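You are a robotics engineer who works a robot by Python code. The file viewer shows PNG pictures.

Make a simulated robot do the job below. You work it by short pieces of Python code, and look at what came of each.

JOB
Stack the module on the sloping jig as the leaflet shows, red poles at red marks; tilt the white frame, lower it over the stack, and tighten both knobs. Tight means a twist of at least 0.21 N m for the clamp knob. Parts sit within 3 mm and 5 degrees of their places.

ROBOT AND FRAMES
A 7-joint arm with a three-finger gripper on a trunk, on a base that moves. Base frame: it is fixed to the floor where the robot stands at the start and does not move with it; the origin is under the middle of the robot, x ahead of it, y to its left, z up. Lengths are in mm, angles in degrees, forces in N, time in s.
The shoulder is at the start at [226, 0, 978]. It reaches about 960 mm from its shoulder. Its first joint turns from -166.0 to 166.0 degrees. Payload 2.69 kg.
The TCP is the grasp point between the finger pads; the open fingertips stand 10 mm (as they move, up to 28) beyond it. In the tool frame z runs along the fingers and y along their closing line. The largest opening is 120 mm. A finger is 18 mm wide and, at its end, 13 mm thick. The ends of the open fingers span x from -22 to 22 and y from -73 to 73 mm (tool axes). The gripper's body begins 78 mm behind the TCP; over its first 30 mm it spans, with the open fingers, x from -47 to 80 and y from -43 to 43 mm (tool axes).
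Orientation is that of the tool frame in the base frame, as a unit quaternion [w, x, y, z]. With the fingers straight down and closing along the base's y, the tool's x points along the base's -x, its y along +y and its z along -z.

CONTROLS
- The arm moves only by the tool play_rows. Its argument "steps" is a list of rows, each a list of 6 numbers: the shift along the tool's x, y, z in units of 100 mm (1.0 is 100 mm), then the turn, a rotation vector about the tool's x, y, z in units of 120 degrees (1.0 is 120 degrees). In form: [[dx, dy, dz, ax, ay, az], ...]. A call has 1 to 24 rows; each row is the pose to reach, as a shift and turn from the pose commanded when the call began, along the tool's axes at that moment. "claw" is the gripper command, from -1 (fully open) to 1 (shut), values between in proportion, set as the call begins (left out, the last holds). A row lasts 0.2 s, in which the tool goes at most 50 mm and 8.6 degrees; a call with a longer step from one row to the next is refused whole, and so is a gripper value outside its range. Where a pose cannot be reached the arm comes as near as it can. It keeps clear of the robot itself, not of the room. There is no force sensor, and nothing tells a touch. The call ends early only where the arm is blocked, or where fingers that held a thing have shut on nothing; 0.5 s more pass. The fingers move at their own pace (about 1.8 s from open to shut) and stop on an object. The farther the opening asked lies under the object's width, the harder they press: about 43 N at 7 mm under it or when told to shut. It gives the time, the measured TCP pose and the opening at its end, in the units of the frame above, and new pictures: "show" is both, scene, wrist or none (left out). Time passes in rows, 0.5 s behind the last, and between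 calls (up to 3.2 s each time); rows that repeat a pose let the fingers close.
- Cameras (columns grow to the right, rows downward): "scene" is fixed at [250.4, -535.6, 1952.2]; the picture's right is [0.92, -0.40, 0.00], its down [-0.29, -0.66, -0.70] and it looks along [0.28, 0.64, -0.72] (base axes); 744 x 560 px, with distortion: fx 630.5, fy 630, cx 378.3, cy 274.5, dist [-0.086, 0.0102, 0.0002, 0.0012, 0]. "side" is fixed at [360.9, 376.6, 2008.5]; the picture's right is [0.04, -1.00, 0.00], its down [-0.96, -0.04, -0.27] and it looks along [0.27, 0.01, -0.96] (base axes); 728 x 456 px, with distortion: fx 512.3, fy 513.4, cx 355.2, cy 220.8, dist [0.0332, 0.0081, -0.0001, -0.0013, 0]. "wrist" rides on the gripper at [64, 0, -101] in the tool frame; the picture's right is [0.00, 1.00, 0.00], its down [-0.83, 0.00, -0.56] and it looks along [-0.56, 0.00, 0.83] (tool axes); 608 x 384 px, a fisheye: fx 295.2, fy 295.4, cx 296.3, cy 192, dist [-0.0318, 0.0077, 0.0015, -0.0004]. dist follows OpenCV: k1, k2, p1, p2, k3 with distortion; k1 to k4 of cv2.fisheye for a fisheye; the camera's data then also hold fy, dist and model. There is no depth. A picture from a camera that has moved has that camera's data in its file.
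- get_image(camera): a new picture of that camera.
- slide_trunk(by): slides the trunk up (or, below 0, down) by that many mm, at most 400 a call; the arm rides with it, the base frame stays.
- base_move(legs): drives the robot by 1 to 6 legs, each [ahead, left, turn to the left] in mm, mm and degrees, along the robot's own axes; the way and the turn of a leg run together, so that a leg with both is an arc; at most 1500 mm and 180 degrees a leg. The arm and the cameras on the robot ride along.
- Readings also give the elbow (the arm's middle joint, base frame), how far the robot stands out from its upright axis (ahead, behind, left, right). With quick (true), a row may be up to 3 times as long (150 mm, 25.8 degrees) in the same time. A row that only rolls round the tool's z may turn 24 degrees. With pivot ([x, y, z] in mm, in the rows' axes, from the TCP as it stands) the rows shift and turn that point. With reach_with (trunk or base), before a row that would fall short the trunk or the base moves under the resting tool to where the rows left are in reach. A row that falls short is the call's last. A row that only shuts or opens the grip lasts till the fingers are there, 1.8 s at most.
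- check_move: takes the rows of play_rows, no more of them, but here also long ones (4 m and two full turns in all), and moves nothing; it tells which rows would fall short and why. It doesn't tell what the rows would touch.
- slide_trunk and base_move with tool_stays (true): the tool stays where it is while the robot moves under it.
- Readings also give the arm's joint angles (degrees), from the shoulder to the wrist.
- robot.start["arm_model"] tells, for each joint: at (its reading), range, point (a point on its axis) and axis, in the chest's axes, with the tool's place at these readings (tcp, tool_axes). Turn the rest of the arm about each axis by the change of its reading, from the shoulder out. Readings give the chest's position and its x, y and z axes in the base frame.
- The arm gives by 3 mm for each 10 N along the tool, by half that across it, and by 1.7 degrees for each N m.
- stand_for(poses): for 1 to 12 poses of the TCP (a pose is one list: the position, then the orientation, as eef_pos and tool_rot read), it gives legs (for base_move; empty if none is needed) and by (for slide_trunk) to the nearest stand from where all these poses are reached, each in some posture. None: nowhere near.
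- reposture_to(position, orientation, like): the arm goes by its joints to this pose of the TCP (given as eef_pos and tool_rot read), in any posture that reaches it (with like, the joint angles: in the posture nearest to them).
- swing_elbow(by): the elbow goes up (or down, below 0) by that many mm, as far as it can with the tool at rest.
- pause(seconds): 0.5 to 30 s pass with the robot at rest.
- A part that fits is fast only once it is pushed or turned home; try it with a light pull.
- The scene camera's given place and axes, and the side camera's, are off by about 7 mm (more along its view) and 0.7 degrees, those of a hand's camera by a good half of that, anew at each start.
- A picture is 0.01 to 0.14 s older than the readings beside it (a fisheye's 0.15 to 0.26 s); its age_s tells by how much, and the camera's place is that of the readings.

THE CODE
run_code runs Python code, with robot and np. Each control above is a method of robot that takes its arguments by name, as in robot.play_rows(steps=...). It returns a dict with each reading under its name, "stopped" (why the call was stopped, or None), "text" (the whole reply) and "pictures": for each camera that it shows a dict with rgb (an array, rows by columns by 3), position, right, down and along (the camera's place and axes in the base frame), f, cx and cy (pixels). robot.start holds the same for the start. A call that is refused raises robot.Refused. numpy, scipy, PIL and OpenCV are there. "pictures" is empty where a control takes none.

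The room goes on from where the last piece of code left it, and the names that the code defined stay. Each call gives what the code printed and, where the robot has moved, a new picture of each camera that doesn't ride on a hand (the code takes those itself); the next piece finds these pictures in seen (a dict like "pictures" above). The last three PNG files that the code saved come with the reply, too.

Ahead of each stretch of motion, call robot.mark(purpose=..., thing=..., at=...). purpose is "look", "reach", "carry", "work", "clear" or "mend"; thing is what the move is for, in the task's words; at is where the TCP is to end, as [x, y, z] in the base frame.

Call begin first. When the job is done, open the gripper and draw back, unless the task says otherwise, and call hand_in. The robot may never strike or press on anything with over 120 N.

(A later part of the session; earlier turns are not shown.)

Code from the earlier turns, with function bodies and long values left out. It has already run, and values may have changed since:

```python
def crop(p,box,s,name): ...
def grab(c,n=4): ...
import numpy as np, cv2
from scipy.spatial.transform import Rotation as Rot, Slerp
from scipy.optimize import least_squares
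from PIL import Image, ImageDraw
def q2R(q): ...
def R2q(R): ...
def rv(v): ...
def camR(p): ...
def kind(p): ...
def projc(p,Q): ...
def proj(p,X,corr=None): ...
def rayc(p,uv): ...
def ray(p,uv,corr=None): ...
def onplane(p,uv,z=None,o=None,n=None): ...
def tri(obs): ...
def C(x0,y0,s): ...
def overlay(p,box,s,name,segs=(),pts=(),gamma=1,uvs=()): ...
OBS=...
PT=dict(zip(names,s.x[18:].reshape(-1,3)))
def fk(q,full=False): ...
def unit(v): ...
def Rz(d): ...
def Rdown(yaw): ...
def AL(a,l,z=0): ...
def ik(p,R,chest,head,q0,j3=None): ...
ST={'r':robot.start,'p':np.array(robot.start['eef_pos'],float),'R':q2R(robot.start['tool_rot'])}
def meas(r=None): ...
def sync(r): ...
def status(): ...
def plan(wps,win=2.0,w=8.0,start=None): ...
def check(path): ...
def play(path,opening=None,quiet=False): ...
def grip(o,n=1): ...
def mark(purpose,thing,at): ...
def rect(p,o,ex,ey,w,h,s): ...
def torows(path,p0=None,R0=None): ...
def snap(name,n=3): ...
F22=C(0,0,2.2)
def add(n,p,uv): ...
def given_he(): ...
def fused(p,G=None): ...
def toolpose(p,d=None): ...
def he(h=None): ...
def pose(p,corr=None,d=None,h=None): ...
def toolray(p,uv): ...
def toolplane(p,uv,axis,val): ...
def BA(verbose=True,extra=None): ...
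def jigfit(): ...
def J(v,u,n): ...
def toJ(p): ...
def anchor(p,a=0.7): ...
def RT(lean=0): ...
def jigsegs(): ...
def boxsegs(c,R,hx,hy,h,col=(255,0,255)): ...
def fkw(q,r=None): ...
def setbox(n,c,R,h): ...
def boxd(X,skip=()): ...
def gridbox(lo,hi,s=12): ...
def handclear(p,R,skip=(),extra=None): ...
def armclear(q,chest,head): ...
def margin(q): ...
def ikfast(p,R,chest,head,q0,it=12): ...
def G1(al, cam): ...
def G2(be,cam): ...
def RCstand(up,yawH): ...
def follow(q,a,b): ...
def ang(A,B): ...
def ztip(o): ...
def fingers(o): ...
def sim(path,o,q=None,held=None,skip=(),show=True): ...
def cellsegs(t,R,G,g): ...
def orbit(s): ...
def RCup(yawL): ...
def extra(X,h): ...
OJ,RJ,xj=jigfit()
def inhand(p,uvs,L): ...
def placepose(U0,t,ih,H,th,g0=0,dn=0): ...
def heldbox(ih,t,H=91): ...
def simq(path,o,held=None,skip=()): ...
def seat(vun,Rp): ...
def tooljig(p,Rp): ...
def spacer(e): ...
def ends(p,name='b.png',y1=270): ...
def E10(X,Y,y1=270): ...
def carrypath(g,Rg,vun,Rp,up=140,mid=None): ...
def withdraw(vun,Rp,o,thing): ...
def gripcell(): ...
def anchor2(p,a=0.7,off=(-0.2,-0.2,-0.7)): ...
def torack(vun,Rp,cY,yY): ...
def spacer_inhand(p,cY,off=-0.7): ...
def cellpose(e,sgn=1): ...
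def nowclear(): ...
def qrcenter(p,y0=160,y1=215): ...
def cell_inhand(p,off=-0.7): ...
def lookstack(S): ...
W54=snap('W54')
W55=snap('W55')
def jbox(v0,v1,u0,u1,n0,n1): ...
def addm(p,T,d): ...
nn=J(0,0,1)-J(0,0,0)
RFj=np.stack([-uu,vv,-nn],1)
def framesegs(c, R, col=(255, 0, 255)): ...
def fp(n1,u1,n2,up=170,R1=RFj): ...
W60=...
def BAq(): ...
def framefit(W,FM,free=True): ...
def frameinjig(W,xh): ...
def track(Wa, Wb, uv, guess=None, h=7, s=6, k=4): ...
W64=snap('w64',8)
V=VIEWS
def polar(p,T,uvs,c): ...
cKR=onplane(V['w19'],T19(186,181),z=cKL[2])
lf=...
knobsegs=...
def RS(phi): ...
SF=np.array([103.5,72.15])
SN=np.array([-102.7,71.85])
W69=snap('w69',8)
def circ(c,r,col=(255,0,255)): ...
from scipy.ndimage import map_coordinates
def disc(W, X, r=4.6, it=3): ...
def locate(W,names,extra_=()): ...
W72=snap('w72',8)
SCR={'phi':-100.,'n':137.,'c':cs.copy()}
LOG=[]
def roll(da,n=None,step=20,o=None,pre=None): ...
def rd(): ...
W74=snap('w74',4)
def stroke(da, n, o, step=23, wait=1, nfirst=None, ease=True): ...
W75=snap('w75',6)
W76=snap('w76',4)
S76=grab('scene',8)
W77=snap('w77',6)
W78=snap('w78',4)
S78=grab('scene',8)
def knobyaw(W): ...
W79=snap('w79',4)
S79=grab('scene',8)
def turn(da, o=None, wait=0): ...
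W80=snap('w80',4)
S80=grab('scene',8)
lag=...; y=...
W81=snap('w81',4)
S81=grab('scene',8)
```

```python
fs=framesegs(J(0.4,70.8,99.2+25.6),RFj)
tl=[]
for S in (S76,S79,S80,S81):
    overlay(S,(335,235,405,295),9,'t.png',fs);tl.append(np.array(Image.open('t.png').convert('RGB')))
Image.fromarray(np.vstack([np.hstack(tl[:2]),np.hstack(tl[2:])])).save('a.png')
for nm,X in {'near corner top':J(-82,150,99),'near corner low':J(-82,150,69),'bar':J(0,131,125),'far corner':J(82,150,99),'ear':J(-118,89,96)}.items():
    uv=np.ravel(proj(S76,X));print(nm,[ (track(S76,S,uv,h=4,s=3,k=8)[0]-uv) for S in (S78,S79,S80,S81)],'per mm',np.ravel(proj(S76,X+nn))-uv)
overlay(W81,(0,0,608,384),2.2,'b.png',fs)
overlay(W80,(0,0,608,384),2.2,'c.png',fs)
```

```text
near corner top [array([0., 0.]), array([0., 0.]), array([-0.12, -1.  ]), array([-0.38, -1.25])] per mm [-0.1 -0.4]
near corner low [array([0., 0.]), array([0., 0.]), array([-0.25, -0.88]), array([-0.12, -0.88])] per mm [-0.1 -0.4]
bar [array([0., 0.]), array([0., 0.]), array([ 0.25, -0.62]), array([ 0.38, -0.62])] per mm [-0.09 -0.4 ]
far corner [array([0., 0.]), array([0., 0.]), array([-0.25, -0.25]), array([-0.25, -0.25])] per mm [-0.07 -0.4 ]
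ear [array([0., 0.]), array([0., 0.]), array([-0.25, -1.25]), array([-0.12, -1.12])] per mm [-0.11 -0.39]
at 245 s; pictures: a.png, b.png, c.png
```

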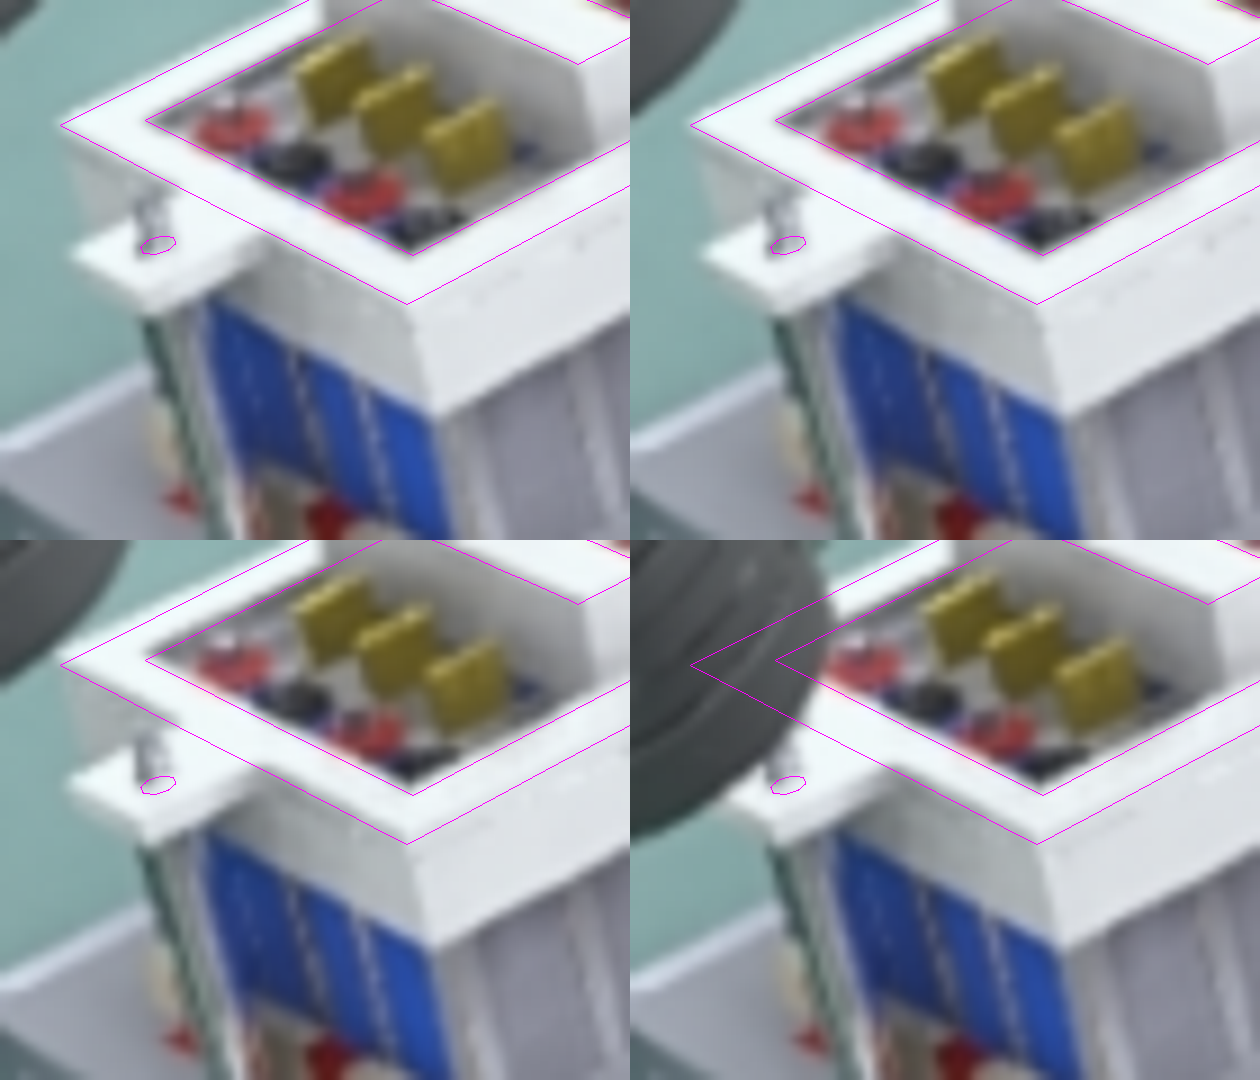

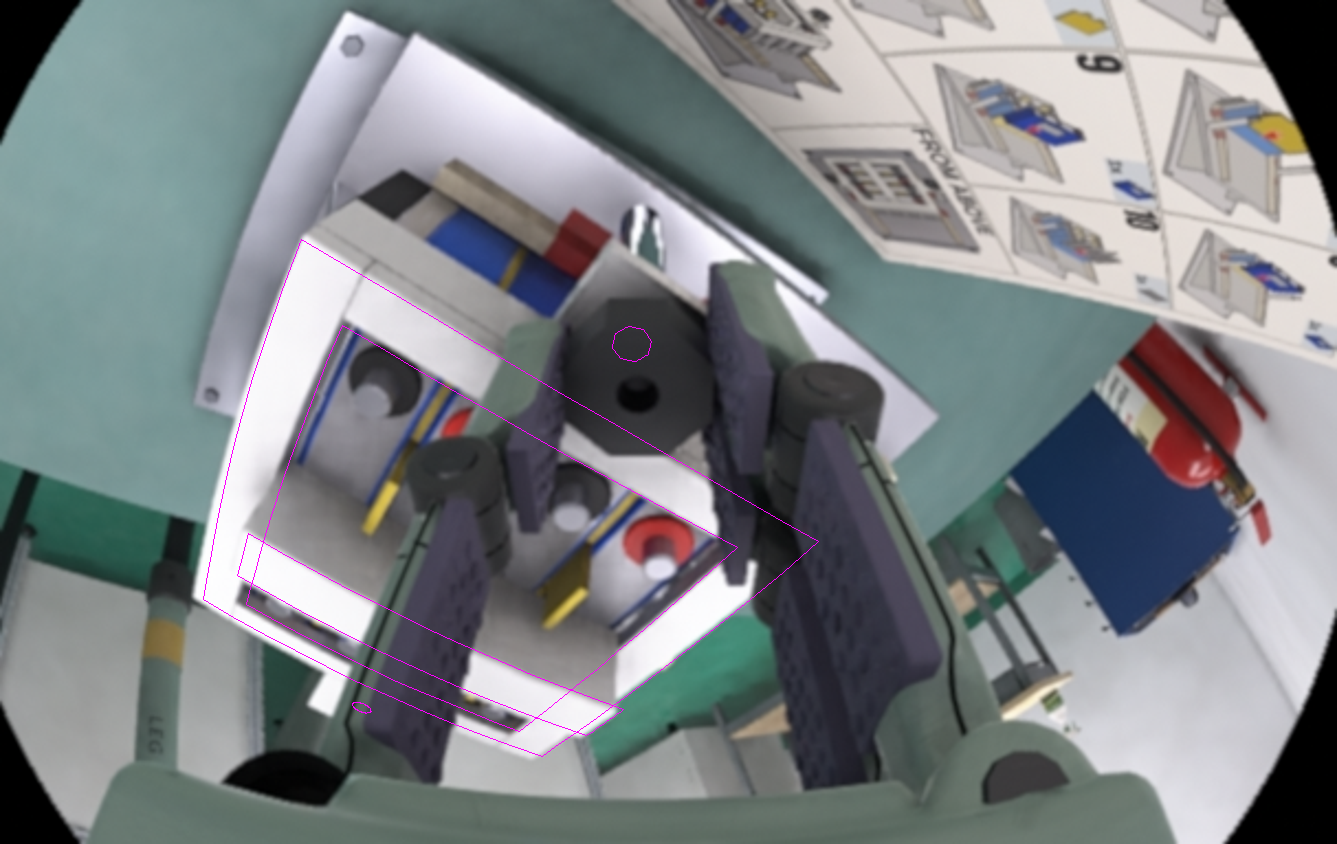

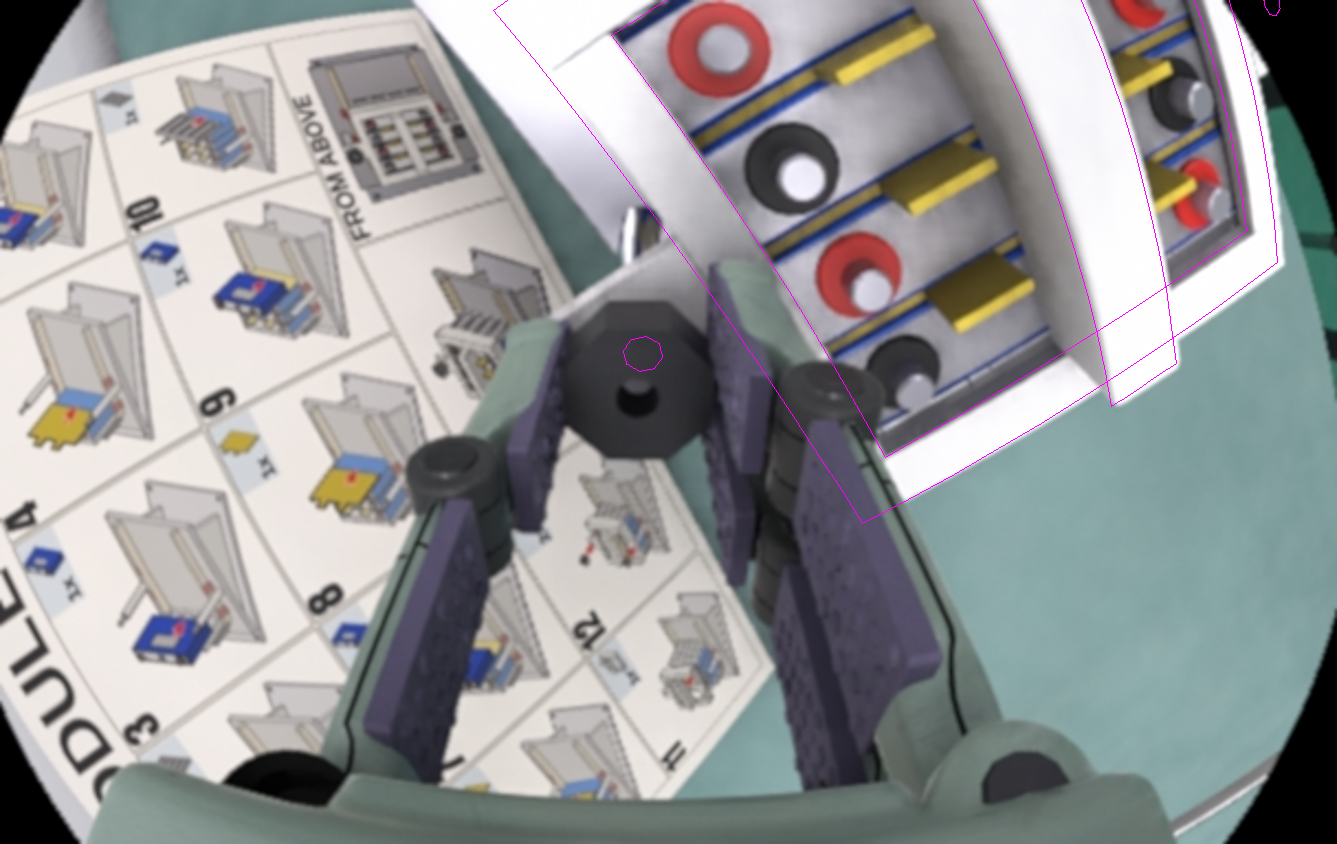

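```python
for W,uv in ((W54,C(60,0,4.5)(558,1140)),(W55,C(30,0,4)(592,1140))):
    ns=np.arange(80,100,0.1);d=np.linalg.norm(proj(W,np.array([J(*SN,n) for n in ns]))-uv,axis=1);print('shoulder',ns[d.argmin()],d.min())
lag,y=turn(8)
S82=grab('scene',8)
FT={'near corner top':J(-82,150,99),'near corner low':J(-82,150,69),'bar':J(0,131,125),'far corner':J(82,150,99),'ear':J(-118,89,96)}
def framerise(S):
    print({nm:round(float((track(S76,S,np.ravel(proj(S76,X)),h=4,s=3,k=8)[0]-np.ravel(proj(S76,X)))[1]/-0.4),1) for nm,X in FT.items()})
framerise(S82)
```

```text
shoulder 90.39999999999941 0.16949015419771865
shoulder 90.09999999999943 1.760519328464341
phi 63.0 cmd n 133.7 tcp [103.2  73.  132.5] fk [103.6  73.7 134. ] rot [-0.08 -0.08 -0.91] [-0.16 -0.13 -0.96] open 29.7 j7 1.9 None
    lag 0.94 knob in hand -0.0
{'near corner top': 2.8, 'near corner low': 2.2, 'bar': 1.2, 'far corner': 0.6, 'ear': 2.8}
at 246 s; pictures: scene, side
```

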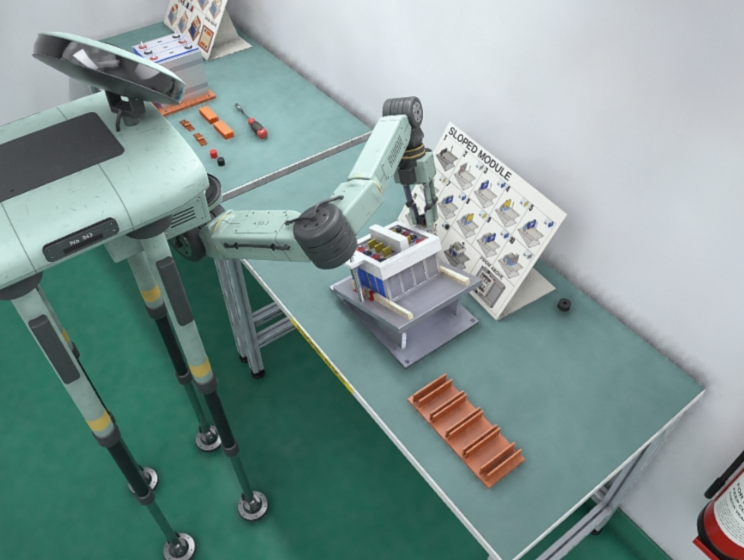

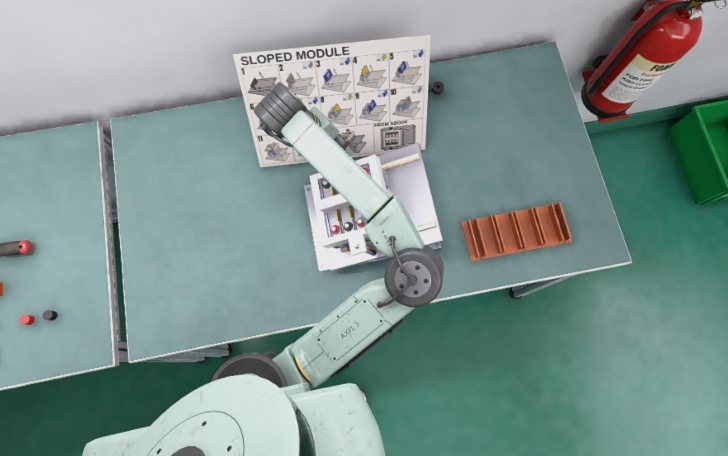

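```python
mark('clear','clamp knob',J(*SF,195))
roll(0,None,o=45)
setbox('KF',J(*SF,109.5),RJ,[16,16,11.5])
gR=np.array([1061.5,184.5,832.5])
print([(yaw,min(handclear(gR+[0,0,dz],Rdown(yaw),('KR','table'),fingers(46))[0] for dz in (0,15,30,45,60,80,100,130))) for yaw in range(150,330,10)])
ch=np.array(ST['r']['chest position']);q0=np.array(ST['r']['joint angles'])
for l in (-50,0,50,100):
    c=AL(325,l,1028)
    q=np.array([40,104,-100,83,-75,82,-150.])
    q,e=ikfast(gR,Rdown(195),c,13.3,q,40);print(l,'knob',q.round(),np.round(e,2),armclear(q,c,13.3))
    q=np.array([40,114,-75,110,-75,105,-150.])
    q,e=ikfast(J(*SN,160),RS(-135),c,13.3,q,40);print('   near',q.round(),np.round(e,2),armclear(q,c,13.3))
tl=[]
for a0 in (5,15,25,35):
    overlay(V['w19'],(122,0,166,44),8,'t.png',knobsegs(cKR,np.eye(3),a0,15.7)+knobsegs(cKR-[0,0,15],np.eye(3),a0,15.7,col=(0,255,255)),gamma=0.5);tl.append(np.array(Image.open('t.png').convert('RGB')))
overlay(V['w19'],(122,0,166,44),8,'t.png',gamma=0.5);tl.append(np.array(Image.open('t.png').convert('RGB')))
sd=grab('side',10);sc=grab('scene',10)
overlay(sd,(426,77,448,99),16,'t.png',gamma=0.5);tl.append(np.array(Image.open('t.png').convert('RGB')))
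overlay(sc,(553,294,575,316),16,'t.png',gamma=0.5);tl.append(np.array(Image.open('t.png').convert('RGB')));tl.append(tl[0]*0)
Image.fromarray(np.vstack([np.hstack(tl[:4]),np.hstack(tl[4:])])).save('a.png')
overlay(sc,(480,180,620,340),7,'b.png',lf)
```

```text
phi 63.0 cmd n 133.7 tcp [103.6  71.9 132.5] fk [104.   71.8 134.3] rot [ 0.07 -0.11  0.17] [ 0.   -0.01  0.07] open 44.1 j7 3.1 None
[(150, -2), (160, -2), (170, 7), (180, 10), (190, 14), (200, 15), (210, 14), (220, 10), (230, 7), (240, 9), (250, 12), (260, 5), (270, 7), (280, 10), (290, 11), (300, 9), (310, 7), (320, 6)]
-50 knob [  32.   96.  -93.   63.  -84.   90. -152.] 0.0 (3, 'leaf')
   near [  -1.  116.  -78.  102.  -55.  115. -116.] 0.95 (146, 'postn')
0 knob [  36.   96.  -93.   62.  -84.   90. -157.] 0.0 (3, 'leaf')
   near [   8.  116.  -74.  110.  -53.  115. -116.] 0.25 (146, 'postn')
50 knob [  39.   95.  -93.   59.  -84.   91. -162.] 0.0 (3, 'leaf')
   near [  17.  115.  -69.  117.  -52.  115. -117.] 0.0 (142, 'deck')
100 knob [  42.   95.  -93.   55.  -84.   91. -168.] 0.0 (3, 'leaf')
   near [  27.  115.  -66.  123.  -50.  115. -120.] 0.0 (144, 'deck')
at 247 s; pictures: scene, side, t.png, a.png, b.png
```

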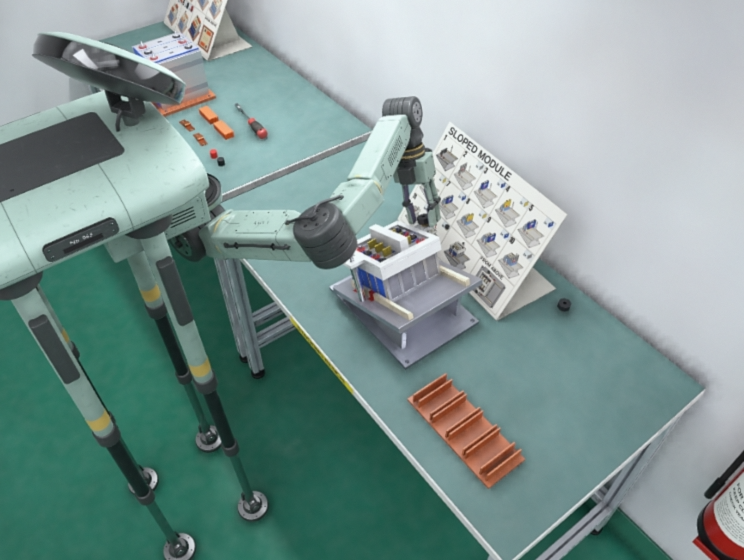

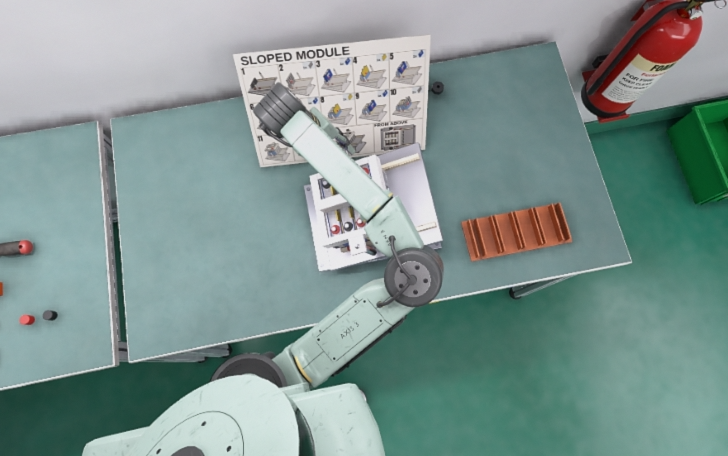

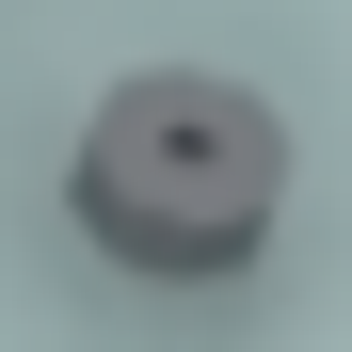

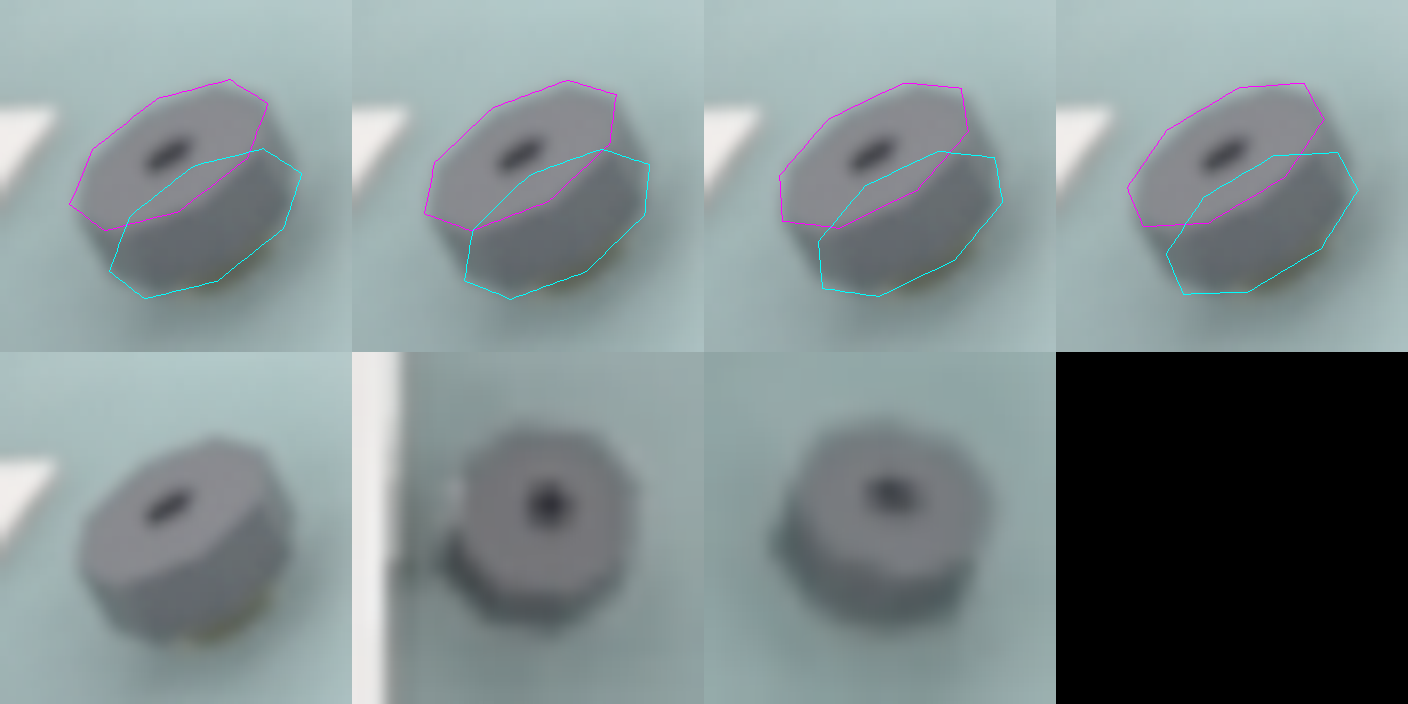

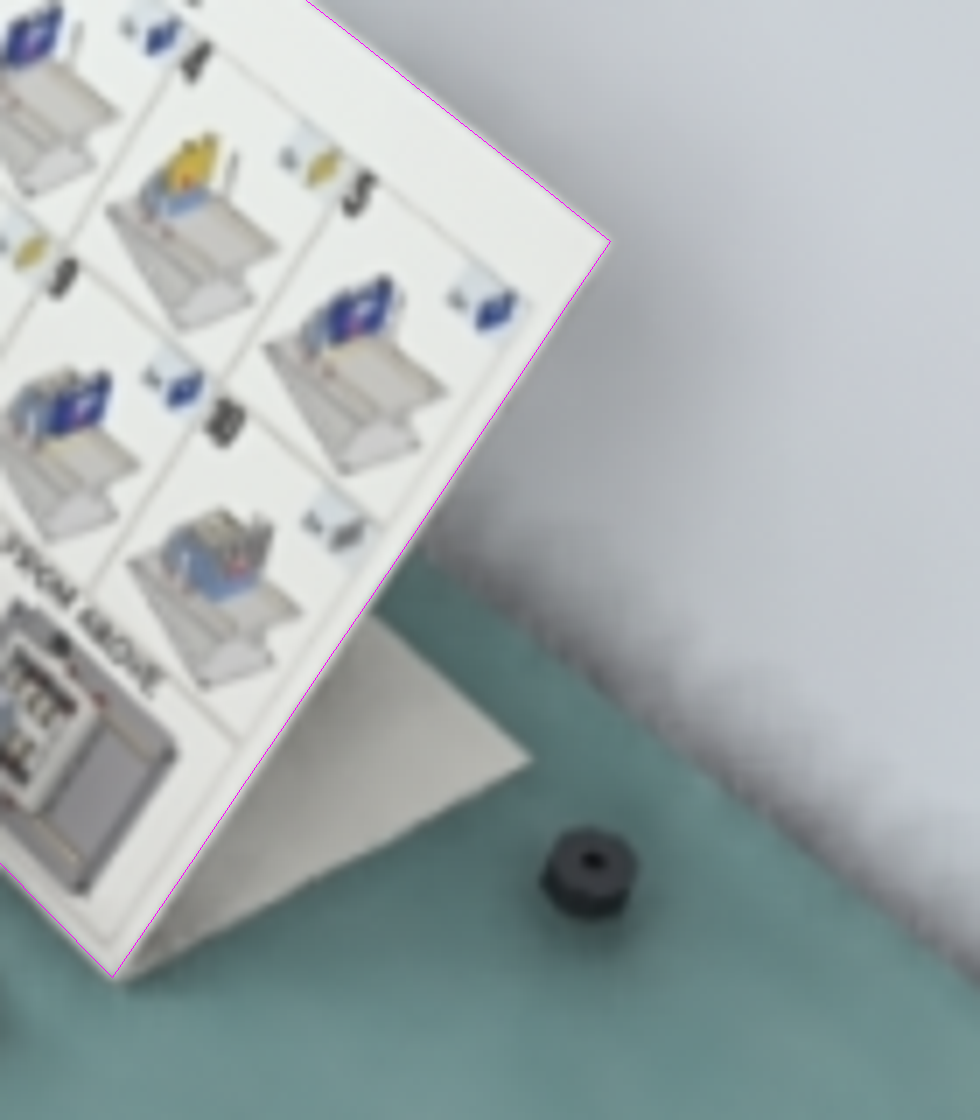

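```python
p,R=meas();S=[]
for z,r_ in ((-160,35),(-200,35),(-231,40),(-260,40),(-300,40)):
    P=[p+R@[r_*np.cos(a),r_*np.sin(a),z] for a in np.linspace(0,2*np.pi,25)];S+=[(P[i],P[i+1],(255,0,255) if z==-231 else (0,255,255)) for i in range(24)]
overlay(sc,(350,70,470,240),7,'a.png',S+boxsegs(p+R@[59.5,0,-160],R,32.5,20,78)+boxsegs(p+R@[0,0,-140],R,27,43,62))
t,R=toolpose(W80);S=[]
for z,r_ in ((-160,35),(-200,35),(-231,40),(-260,40),(-300,40)):
    P=[t+R@[r_*np.cos(a),r_*np.sin(a),z] for a in np.linspace(0,2*np.pi,25)];S+=[(P[i],P[i+1],(255,0,255) if z==-231 else (0,255,255)) for i in range(24)]
overlay(S80,(350,70,470,240),7,'b.png',S+boxsegs(t+R@[59.5,0,-160],R,32.5,20,78)+boxsegs(t+R@[0,0,-140],R,27,43,62))
am=robot.start['arm_model'];print([j['range'] for j in am['joints']] if 'joints' in am else am)
print(OBS['leaf_tr'].__len__(),[np.ravel(proj(p_,PT['leaf_tr']))-uv for p_,uv in OBS['leaf_tr']])
print('corner from wrist views',tri([(W60,F22(1100,688)),(W69,F22(104,610)),(W64,F22(1111,699))]+OBS['leaf_tr']))
```

```text
{'at': [26.95, 122.98, -54.7, 101.44, -47.43, 111.47, -86.34], 'range': [[-164.0, 164.0], [-66.0, 124.0], [-147.0, 147.0], [2.0, 147.0], [-164.0, 164.0], [-115.0, 115.0], [-172.0, 172.0]], 'point': [[100.0, 0.0, 100.0], [100.0, 0.0, 0.0], [180.8, -41.1, 58.8], [372.3, -106.2, 213.1], [391.8, -6.3, 277.6], [377.0, 220.9, 367.5], [377.0, 221.0, 297.5]], 'axis': [[0.0, 0.0, -1.0], [-0.4533, -0.8914, 0.0], [0.7477, -0.3802, 0.5444], [-0.658, -0.3138, 0.6846], [-0.0606, 0.9282, 0.3671], [-0.9979, -0.0649, -0.0007], [0.0007, 0.0012, -1.0]], 'slides': [False, False, False, False, False, False, False], 'tcp': [377.1, 221.2, 132.1], 'tool_axes': [[-1.0, -0.0012, -0.0007], [-0.0012, 1.0, 0.0012], [0.0007, 0.0012, -1.0]]}
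3 [array([0.03, 0.02]), array([-0.  ,  0.04]), array([0.06, 0.  ])]
corner from wrist views [1042.31  239.1  1064.05]
at 247 s; pictures: a.png, b.png
```

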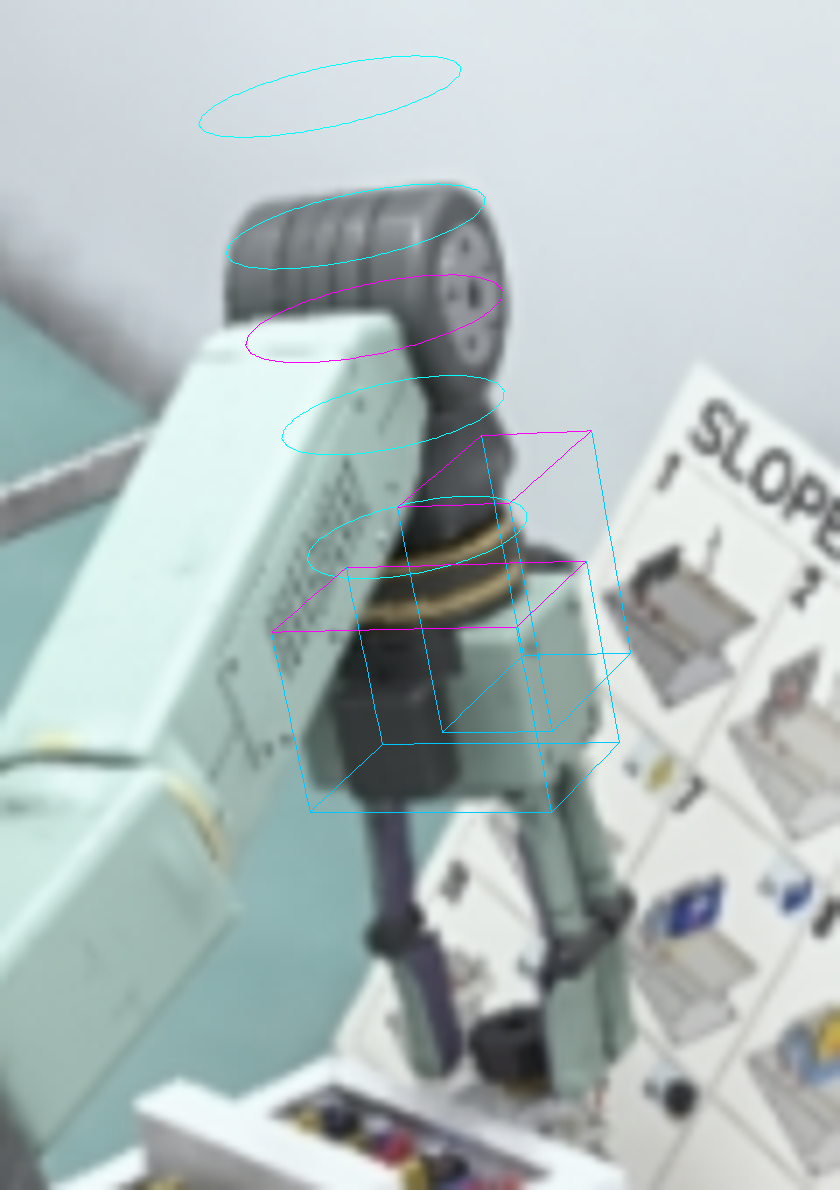

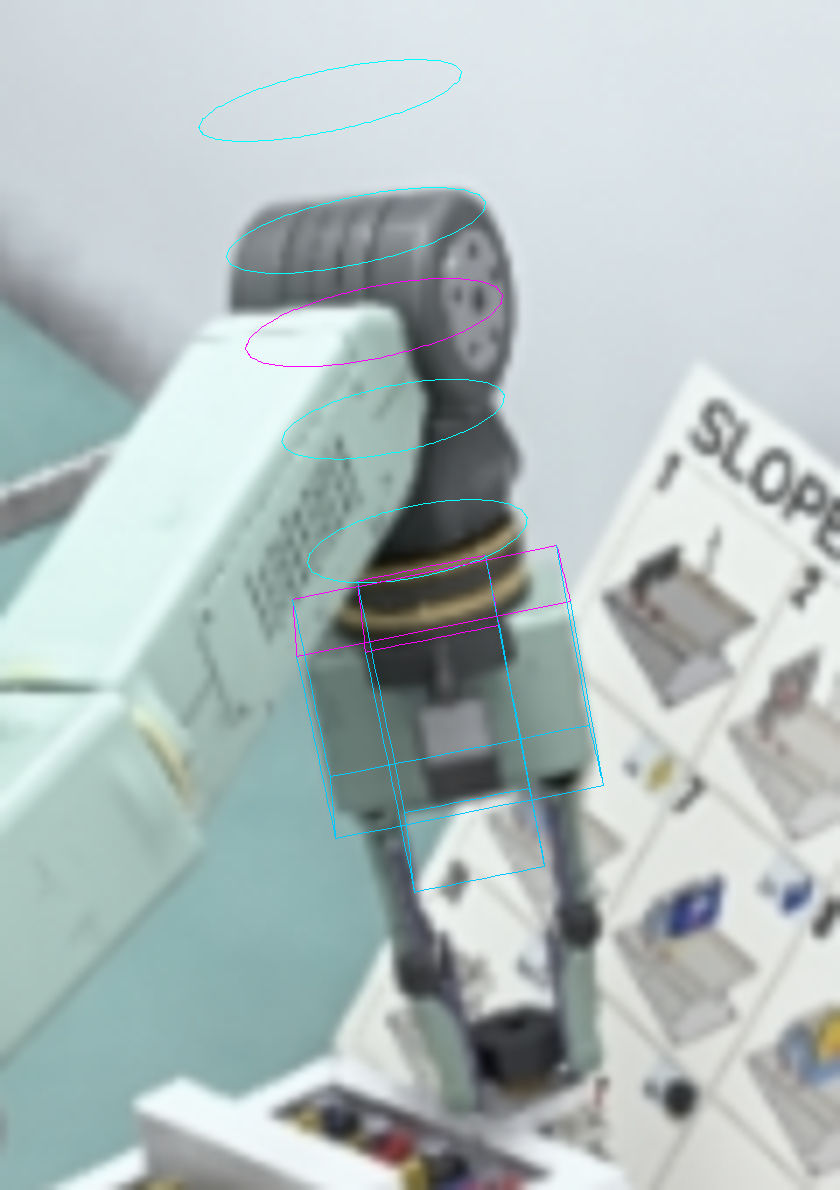

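```python
def ikswivel(p,R,c,head,q0,j2):
    A=Rz(head)
    def f(x):
        q=np.r_[x[0],j2,x[1:]];pp,RR=fk(q)
        return np.r_[c+A@pp-p,3*np.degrees(Rot.from_matrix(R.T@A@RR).as_rotvec())]
    s=least_squares(f,np.delete(q0,1));return np.r_[s.x[0],j2,s.x[1:]],np.abs(s.fun).max()
for a in (425,):
  for l in (0,100,170,240,350,465,560):
    c=AL(a-100,l,1028)
    q,e=ikswivel(gR,Rdown(177.5),c,13.3,np.array([40,104,-100,63,-75,82,-150.]),97)
    print(a,l,'knob',q.round(),round(e,1))
    for n in (135,165):
        out=[]
        for j2 in (112,116,120):
            q,e=ikswivel(J(*SN,n),RS(-135),c,13.3,np.array([30+l/6,114,-70,115,-65,110,-150.]),j2);out.append((j2,round(q[5]),round(e)))
        print('     near n',n,out,q.round())
q,e=ikswivel(J(-3,16,219),RFj,ch,13.3,np.array([80,114,-70,115,-65,110,-50.]),116);print('failed before',q.round())
q,e=ikswivel(J(0,33,202),RFj,ch,13.3,np.array([80,114,-70,115,-65,110,-50.]),116);print('passed before',q.round())
```

```text
425 0 knob [  36.   97.  -95.   62.  -81.   89. -139.] 0.0
     near n 135 [(112, 115, 0), (116, 111, 0), (120, 108, 0)] [  11.  120.  -78.  114.  -52.  108. -119.]
     near n 165 [(112, 119, 0), (116, 116, 0), (120, 112, 0)] [   9.  120.  -76.  110.  -51.  112. -118.]
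425 100 knob [  41.   97.  -96.   55.  -81.   89. -151.] 0.0
     near n 135 [(112, 114, 0), (116, 111, 0), (120, 107, 0)] [  31.  120.  -69.  127.  -50.  107. -124.]
     near n 165 [(112, 118, 0), (116, 115, 0), (120, 112, 0)] [  29.  120.  -67.  123.  -49.  112. -123.]
425 170 knob [  42.   97.  -98.   46.  -79.   89. -162.] 0.0
     near n 135 [(112, 114, 0), (116, 111, 0), (120, 107, 0)] [  47.  120.  -64.  134.  -50.  107. -132.]
     near n 165 [(112, 118, 0), (116, 115, 0), (120, 111, 0)] [  44.  120.  -61.  130.  -48.  111. -131.]
425 240 knob [  37.   97. -107.   26.  -72.   89. -177.] 0.0
     near n 135 [(112, 114, 0), (116, 110, 0), (120, 106, 0)] [  65.  120.  -59.  138.  -52.  106. -145.]
     near n 165 [(112, 118, 0), (116, 114, 0), (120, 110, 0)] [  62.  120.  -56.  135.  -49.  110. -143.]
425 350 knob [  36.   97. -136.   11.  -44.   81. -193.] 21.2
     near n 135 [(112, 111, 0), (116, 107, 0), (120, 103, 0)] [  92.  120.  -57.  141.  -58.  103. -170.]
     near n 165 [(112, 115, 0), (116, 111, 0), (120, 107, 0)] [  90.  120.  -53.  137.  -55.  107. -169.]
425 465 knob [  42.   97. -150.   11.  -30.   69. -200.] 49.2
     near n 135 [(112, 105, 0), (116, 101, 0), (120, 97, 0)] [ 112.  120.  -62.  136.  -68.   97. -195.]
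     near n 165 [(112, 110, 0), (116, 105, 0), (120, 101, 0)] [ 110.  120.  -57.  133.  -65.  101. -194.]
425 560 knob [  44.   97. -180.   12.    0.   58. -208.] 72.4
     near n 135 [(112, 100, 0), (116, 96, 0), (120, 92, 0)] [ 118.  120.  -69.  127.  -75.   92. -211.]
     near n 165 [(112, 105, 0), (116, 100, 0), (120, 96, 0)] [ 118.  120.  -65.  125.  -72.   96. -211.]
failed before [ 79. 116. -62. 119. -68. 114. -44.]
passed before [ 82. 116. -64. 119. -70. 112. -48.]
at 247 s; pictures: none, as the robot has not moved
```

```python
pt=np.array([815,395,1066.])
path=plan([(J(*SCR['c'],160),RS(50),16),(pt,Rdown(85),35)])
res=simq(path,44);print(res[:3])
if res[0]:
    mark('clear','clamp knob',pt)
    play(path)
    W83=snap('w83',4)
    ch=np.array(ST['r']['chest position']);A=np.array(ST['r']['chest axes']);d=AL(325,90,1028)-ch;leg=A@d;print(leg)
    q=np.array(ST['r']['joint angles']);p,R=meas();d[2]=0
    cl=[(handclear(p+d*s,R,(),fingers(44))[0],armclear(q,ch+d*s,13.3)[0]) for s in np.linspace(0,1,16)];print(cl)
    if np.min(cl)>25:
        mark('reach','clamp knob',gR)
        r=robot.base_move(legs=[[leg[0],leg[1],0]]);sync(r);status()
    overlay(W83,(0,0,608,384),2.2,'a.png')
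    S83=grab('scene',8);framerise(S83);overlay(S83,(325,180,455,310),9,'c.png')
```

```text
hand [1, 0, 11, 17, 21, 29, 37, 44, 46] 
arm [117, 127, 138, 144, 150, 157, 158, 157, 158] 
held [] 
q [ 72. 111. -78.  80. -84. 107. -59.] [ 75. 113. -72. 102. -70. 109.   1.]
9 rows: every row is in reach
(True, 0, 117)
t 248.9 stopped None pos [ 812.6  395.2 1065.3] open 44.1 | meas-cmd(tool) [-0.01 -2.41  0.7 ] [-0.07  0.25 -0.22]
   q [74.6, 111.0, -72.1, 81.1, -70.5, 109.7, -58.5] elbow [499.3, 273.5, 1168.9] base [92.3, 498.1, 13.3] chest [211.3, 526.9, 1029.6]
[  -1.63 -375.85   -1.56]
[(46, 157), (37, 156), (37, 156), (45, 157), (59, 158), (78, 159), (92, 161), (93, 164), (100, 168), (112, 172), (118, 177), (129, 182), (143, 185), (160, 185), (174, 187), (185, 189)]
t 252.4 stopped None pos [ 894.7   22.1 1066.2] open 44.1 | meas-cmd(tool) [0. 0. 0.] [0. 0. 0.]
   q [74.5, 111.0, -72.1, 81.1, -70.6, 109.7, -58.4] elbow [579.3, -96.0, 1166.7] base [174.1, 131.1, 13.1] chest [295.1, 158.7, 1026.9]
{'near corner top': 2.5, 'near corner low': 2.2, 'bar': 1.6, 'far corner': 0.9, 'ear': 3.1}
at 252 s; pictures: scene, side, a.png, c.png
```

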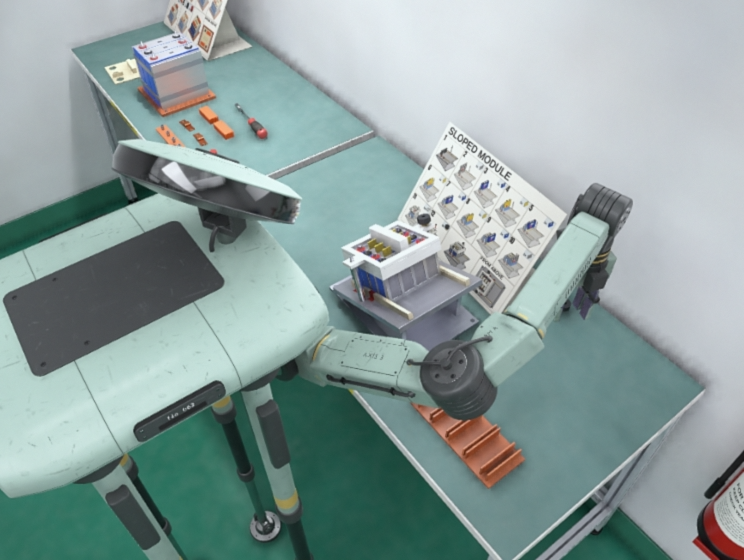

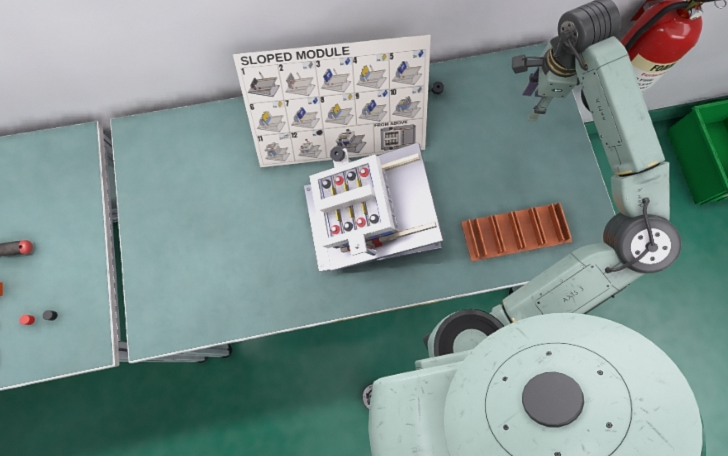

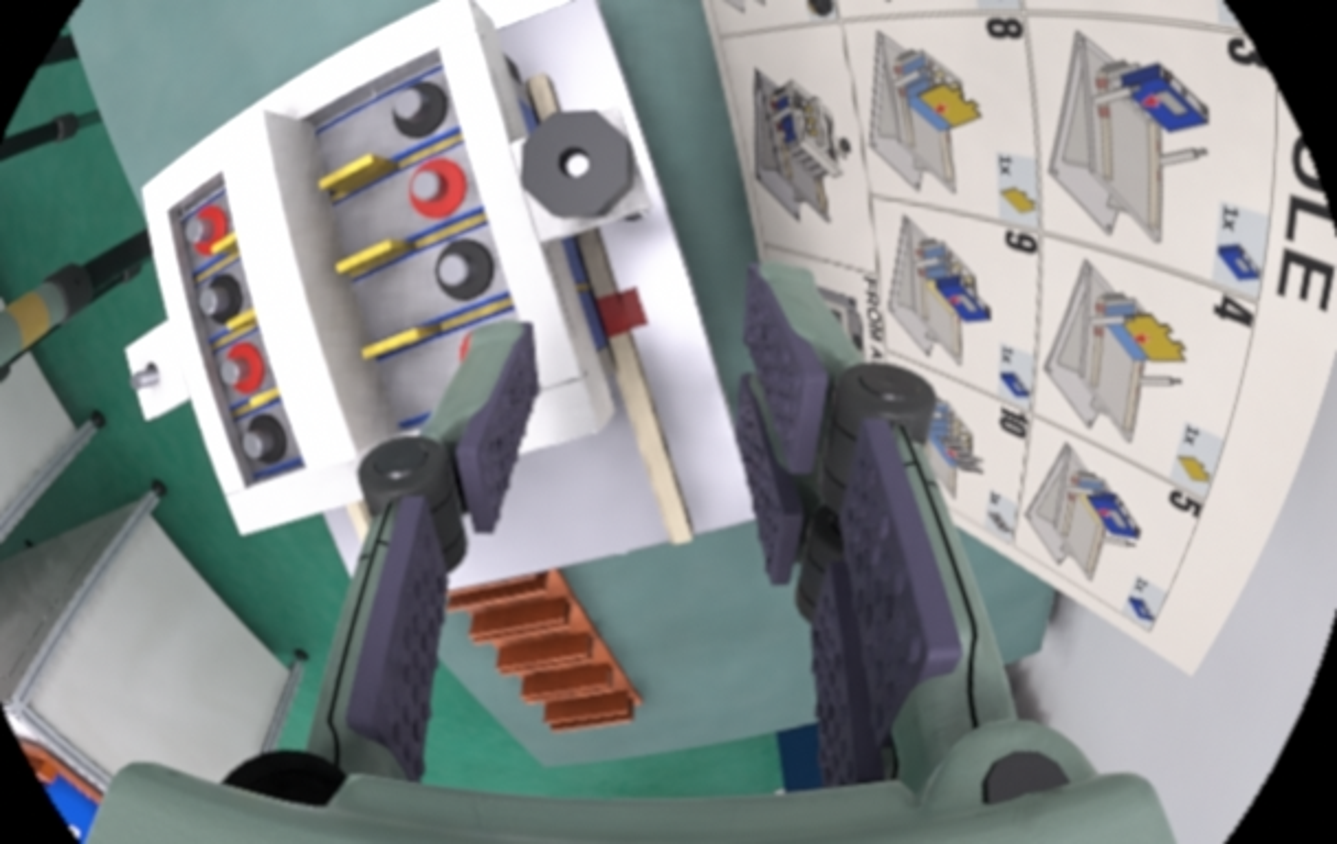

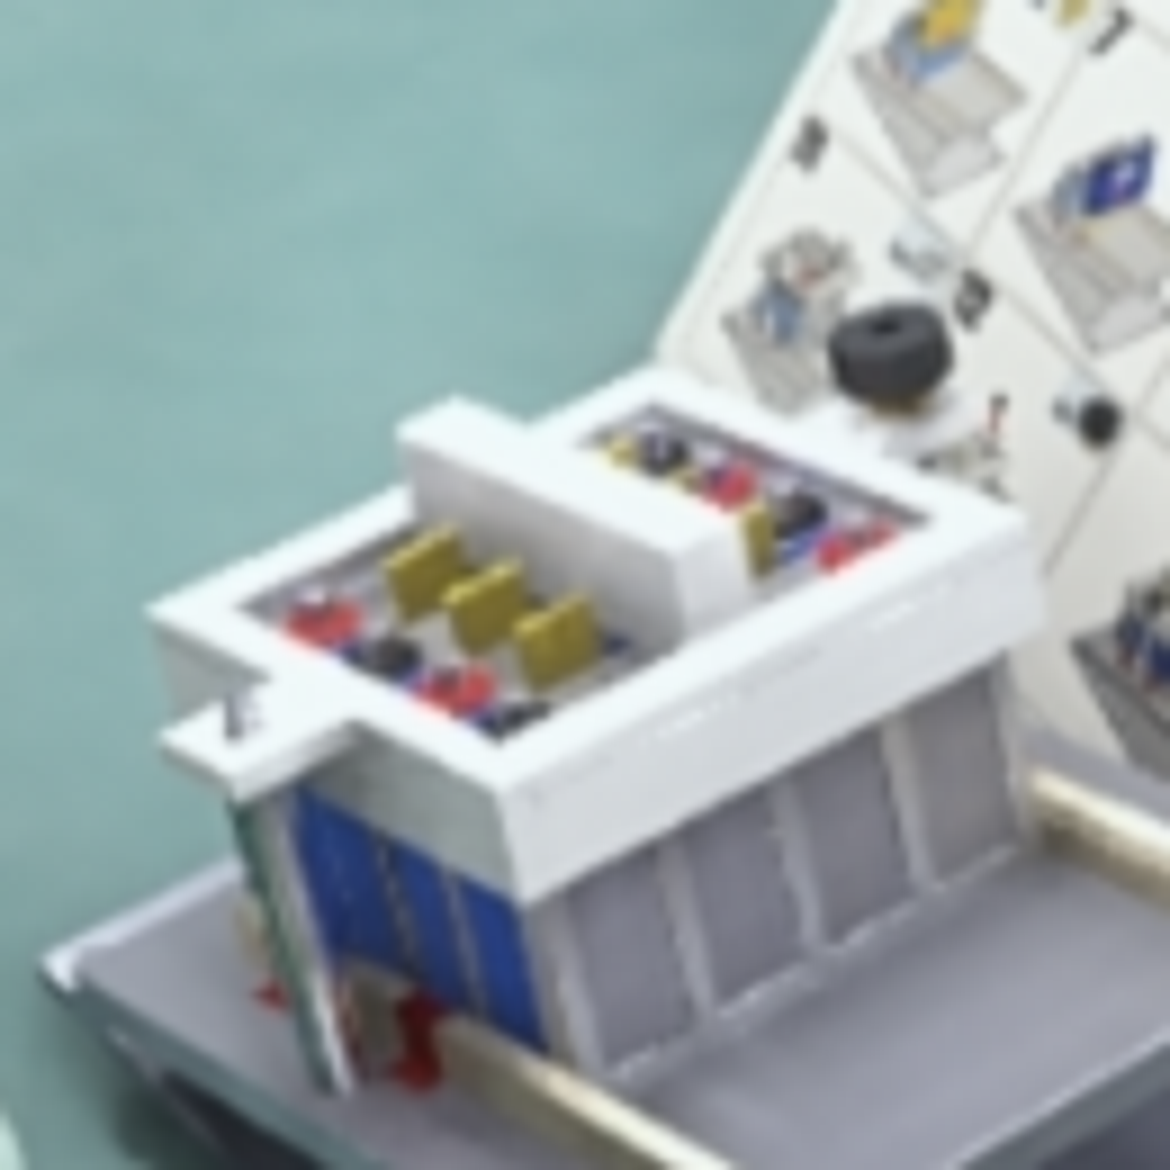

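```python
HAND=np.vstack([gridbox([-27,-43,-130],[27,43,-78],6),gridbox([-47,-20,-130],[0,20,-78],6),gridbox([27,-14,-140],[82,14,-84],6)]+[np.array([[r_*np.cos(a),r_*np.sin(a),z] for a in np.linspace(0,6.28,32)]) for z in range(-266,-130,6) for r_ in [42 if z<-200 else 37]])
setbox('wall',AL(1172,200,1100),Rz(13),[10,900,500])
RK2=Rdown(177.5)
path=plan([(gR+[-12,-62,105],RK2,42),(gR+[0,-8,42],RK2,26)])
res=simq(path,44,skip=('KR',));print(res[:3])
if res[0] and res[1]>12:
    play(path)
    W84=snap('w84',6);print(nowclear(),toolpose(W84)[0])
    overlay(W84,(0,0,608,384),2.2,'a.png',lf+knobsegs(cKR,np.eye(3),20,15.7))
    overlay(W84,(215,80,335,200),10,'b.png',knobsegs(cKR,np.eye(3),20,15.7),[cKR],gamma=0.6)
    overlay(grab('side'),(380,0,560,180),6,'c.png')
```

```text
hand [199, 189, 172, 156, 141, 128, 116, 104, 94, 86, 79, 72, 60, 49, 33, 28, 28] 
arm [190, 187, 184, 181, 171, 157, 142, 127, 112, 97, 82, 68, 56, 48, 40, 29, 24] 
held [] 
q [  40.   98.  -90.   54.  -84.   95. -154.] [ 74. 112. -73.  81. -70. 109. -61.]
17 rows: every row is in reach
(True, 28, 24)
t 256.2 stopped None pos [1062.2  176.8  873.1] open 44.1 | meas-cmd(tool) [-0.69  0.33  1.4 ] [0.12 0.23 0.14]
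   q [39.9, 96.3, -87.5, 53.2, -86.4, 96.1, -150.9] elbow [726.5, 50.6, 1067.0] base [174.1, 130.8, 13.1] chest [295.1, 158.2, 1026.7]
(22, 'leaf') [1061.65  177.47  872.42]
at 256 s; pictures: scene, side, a.png, b.png, c.png
```

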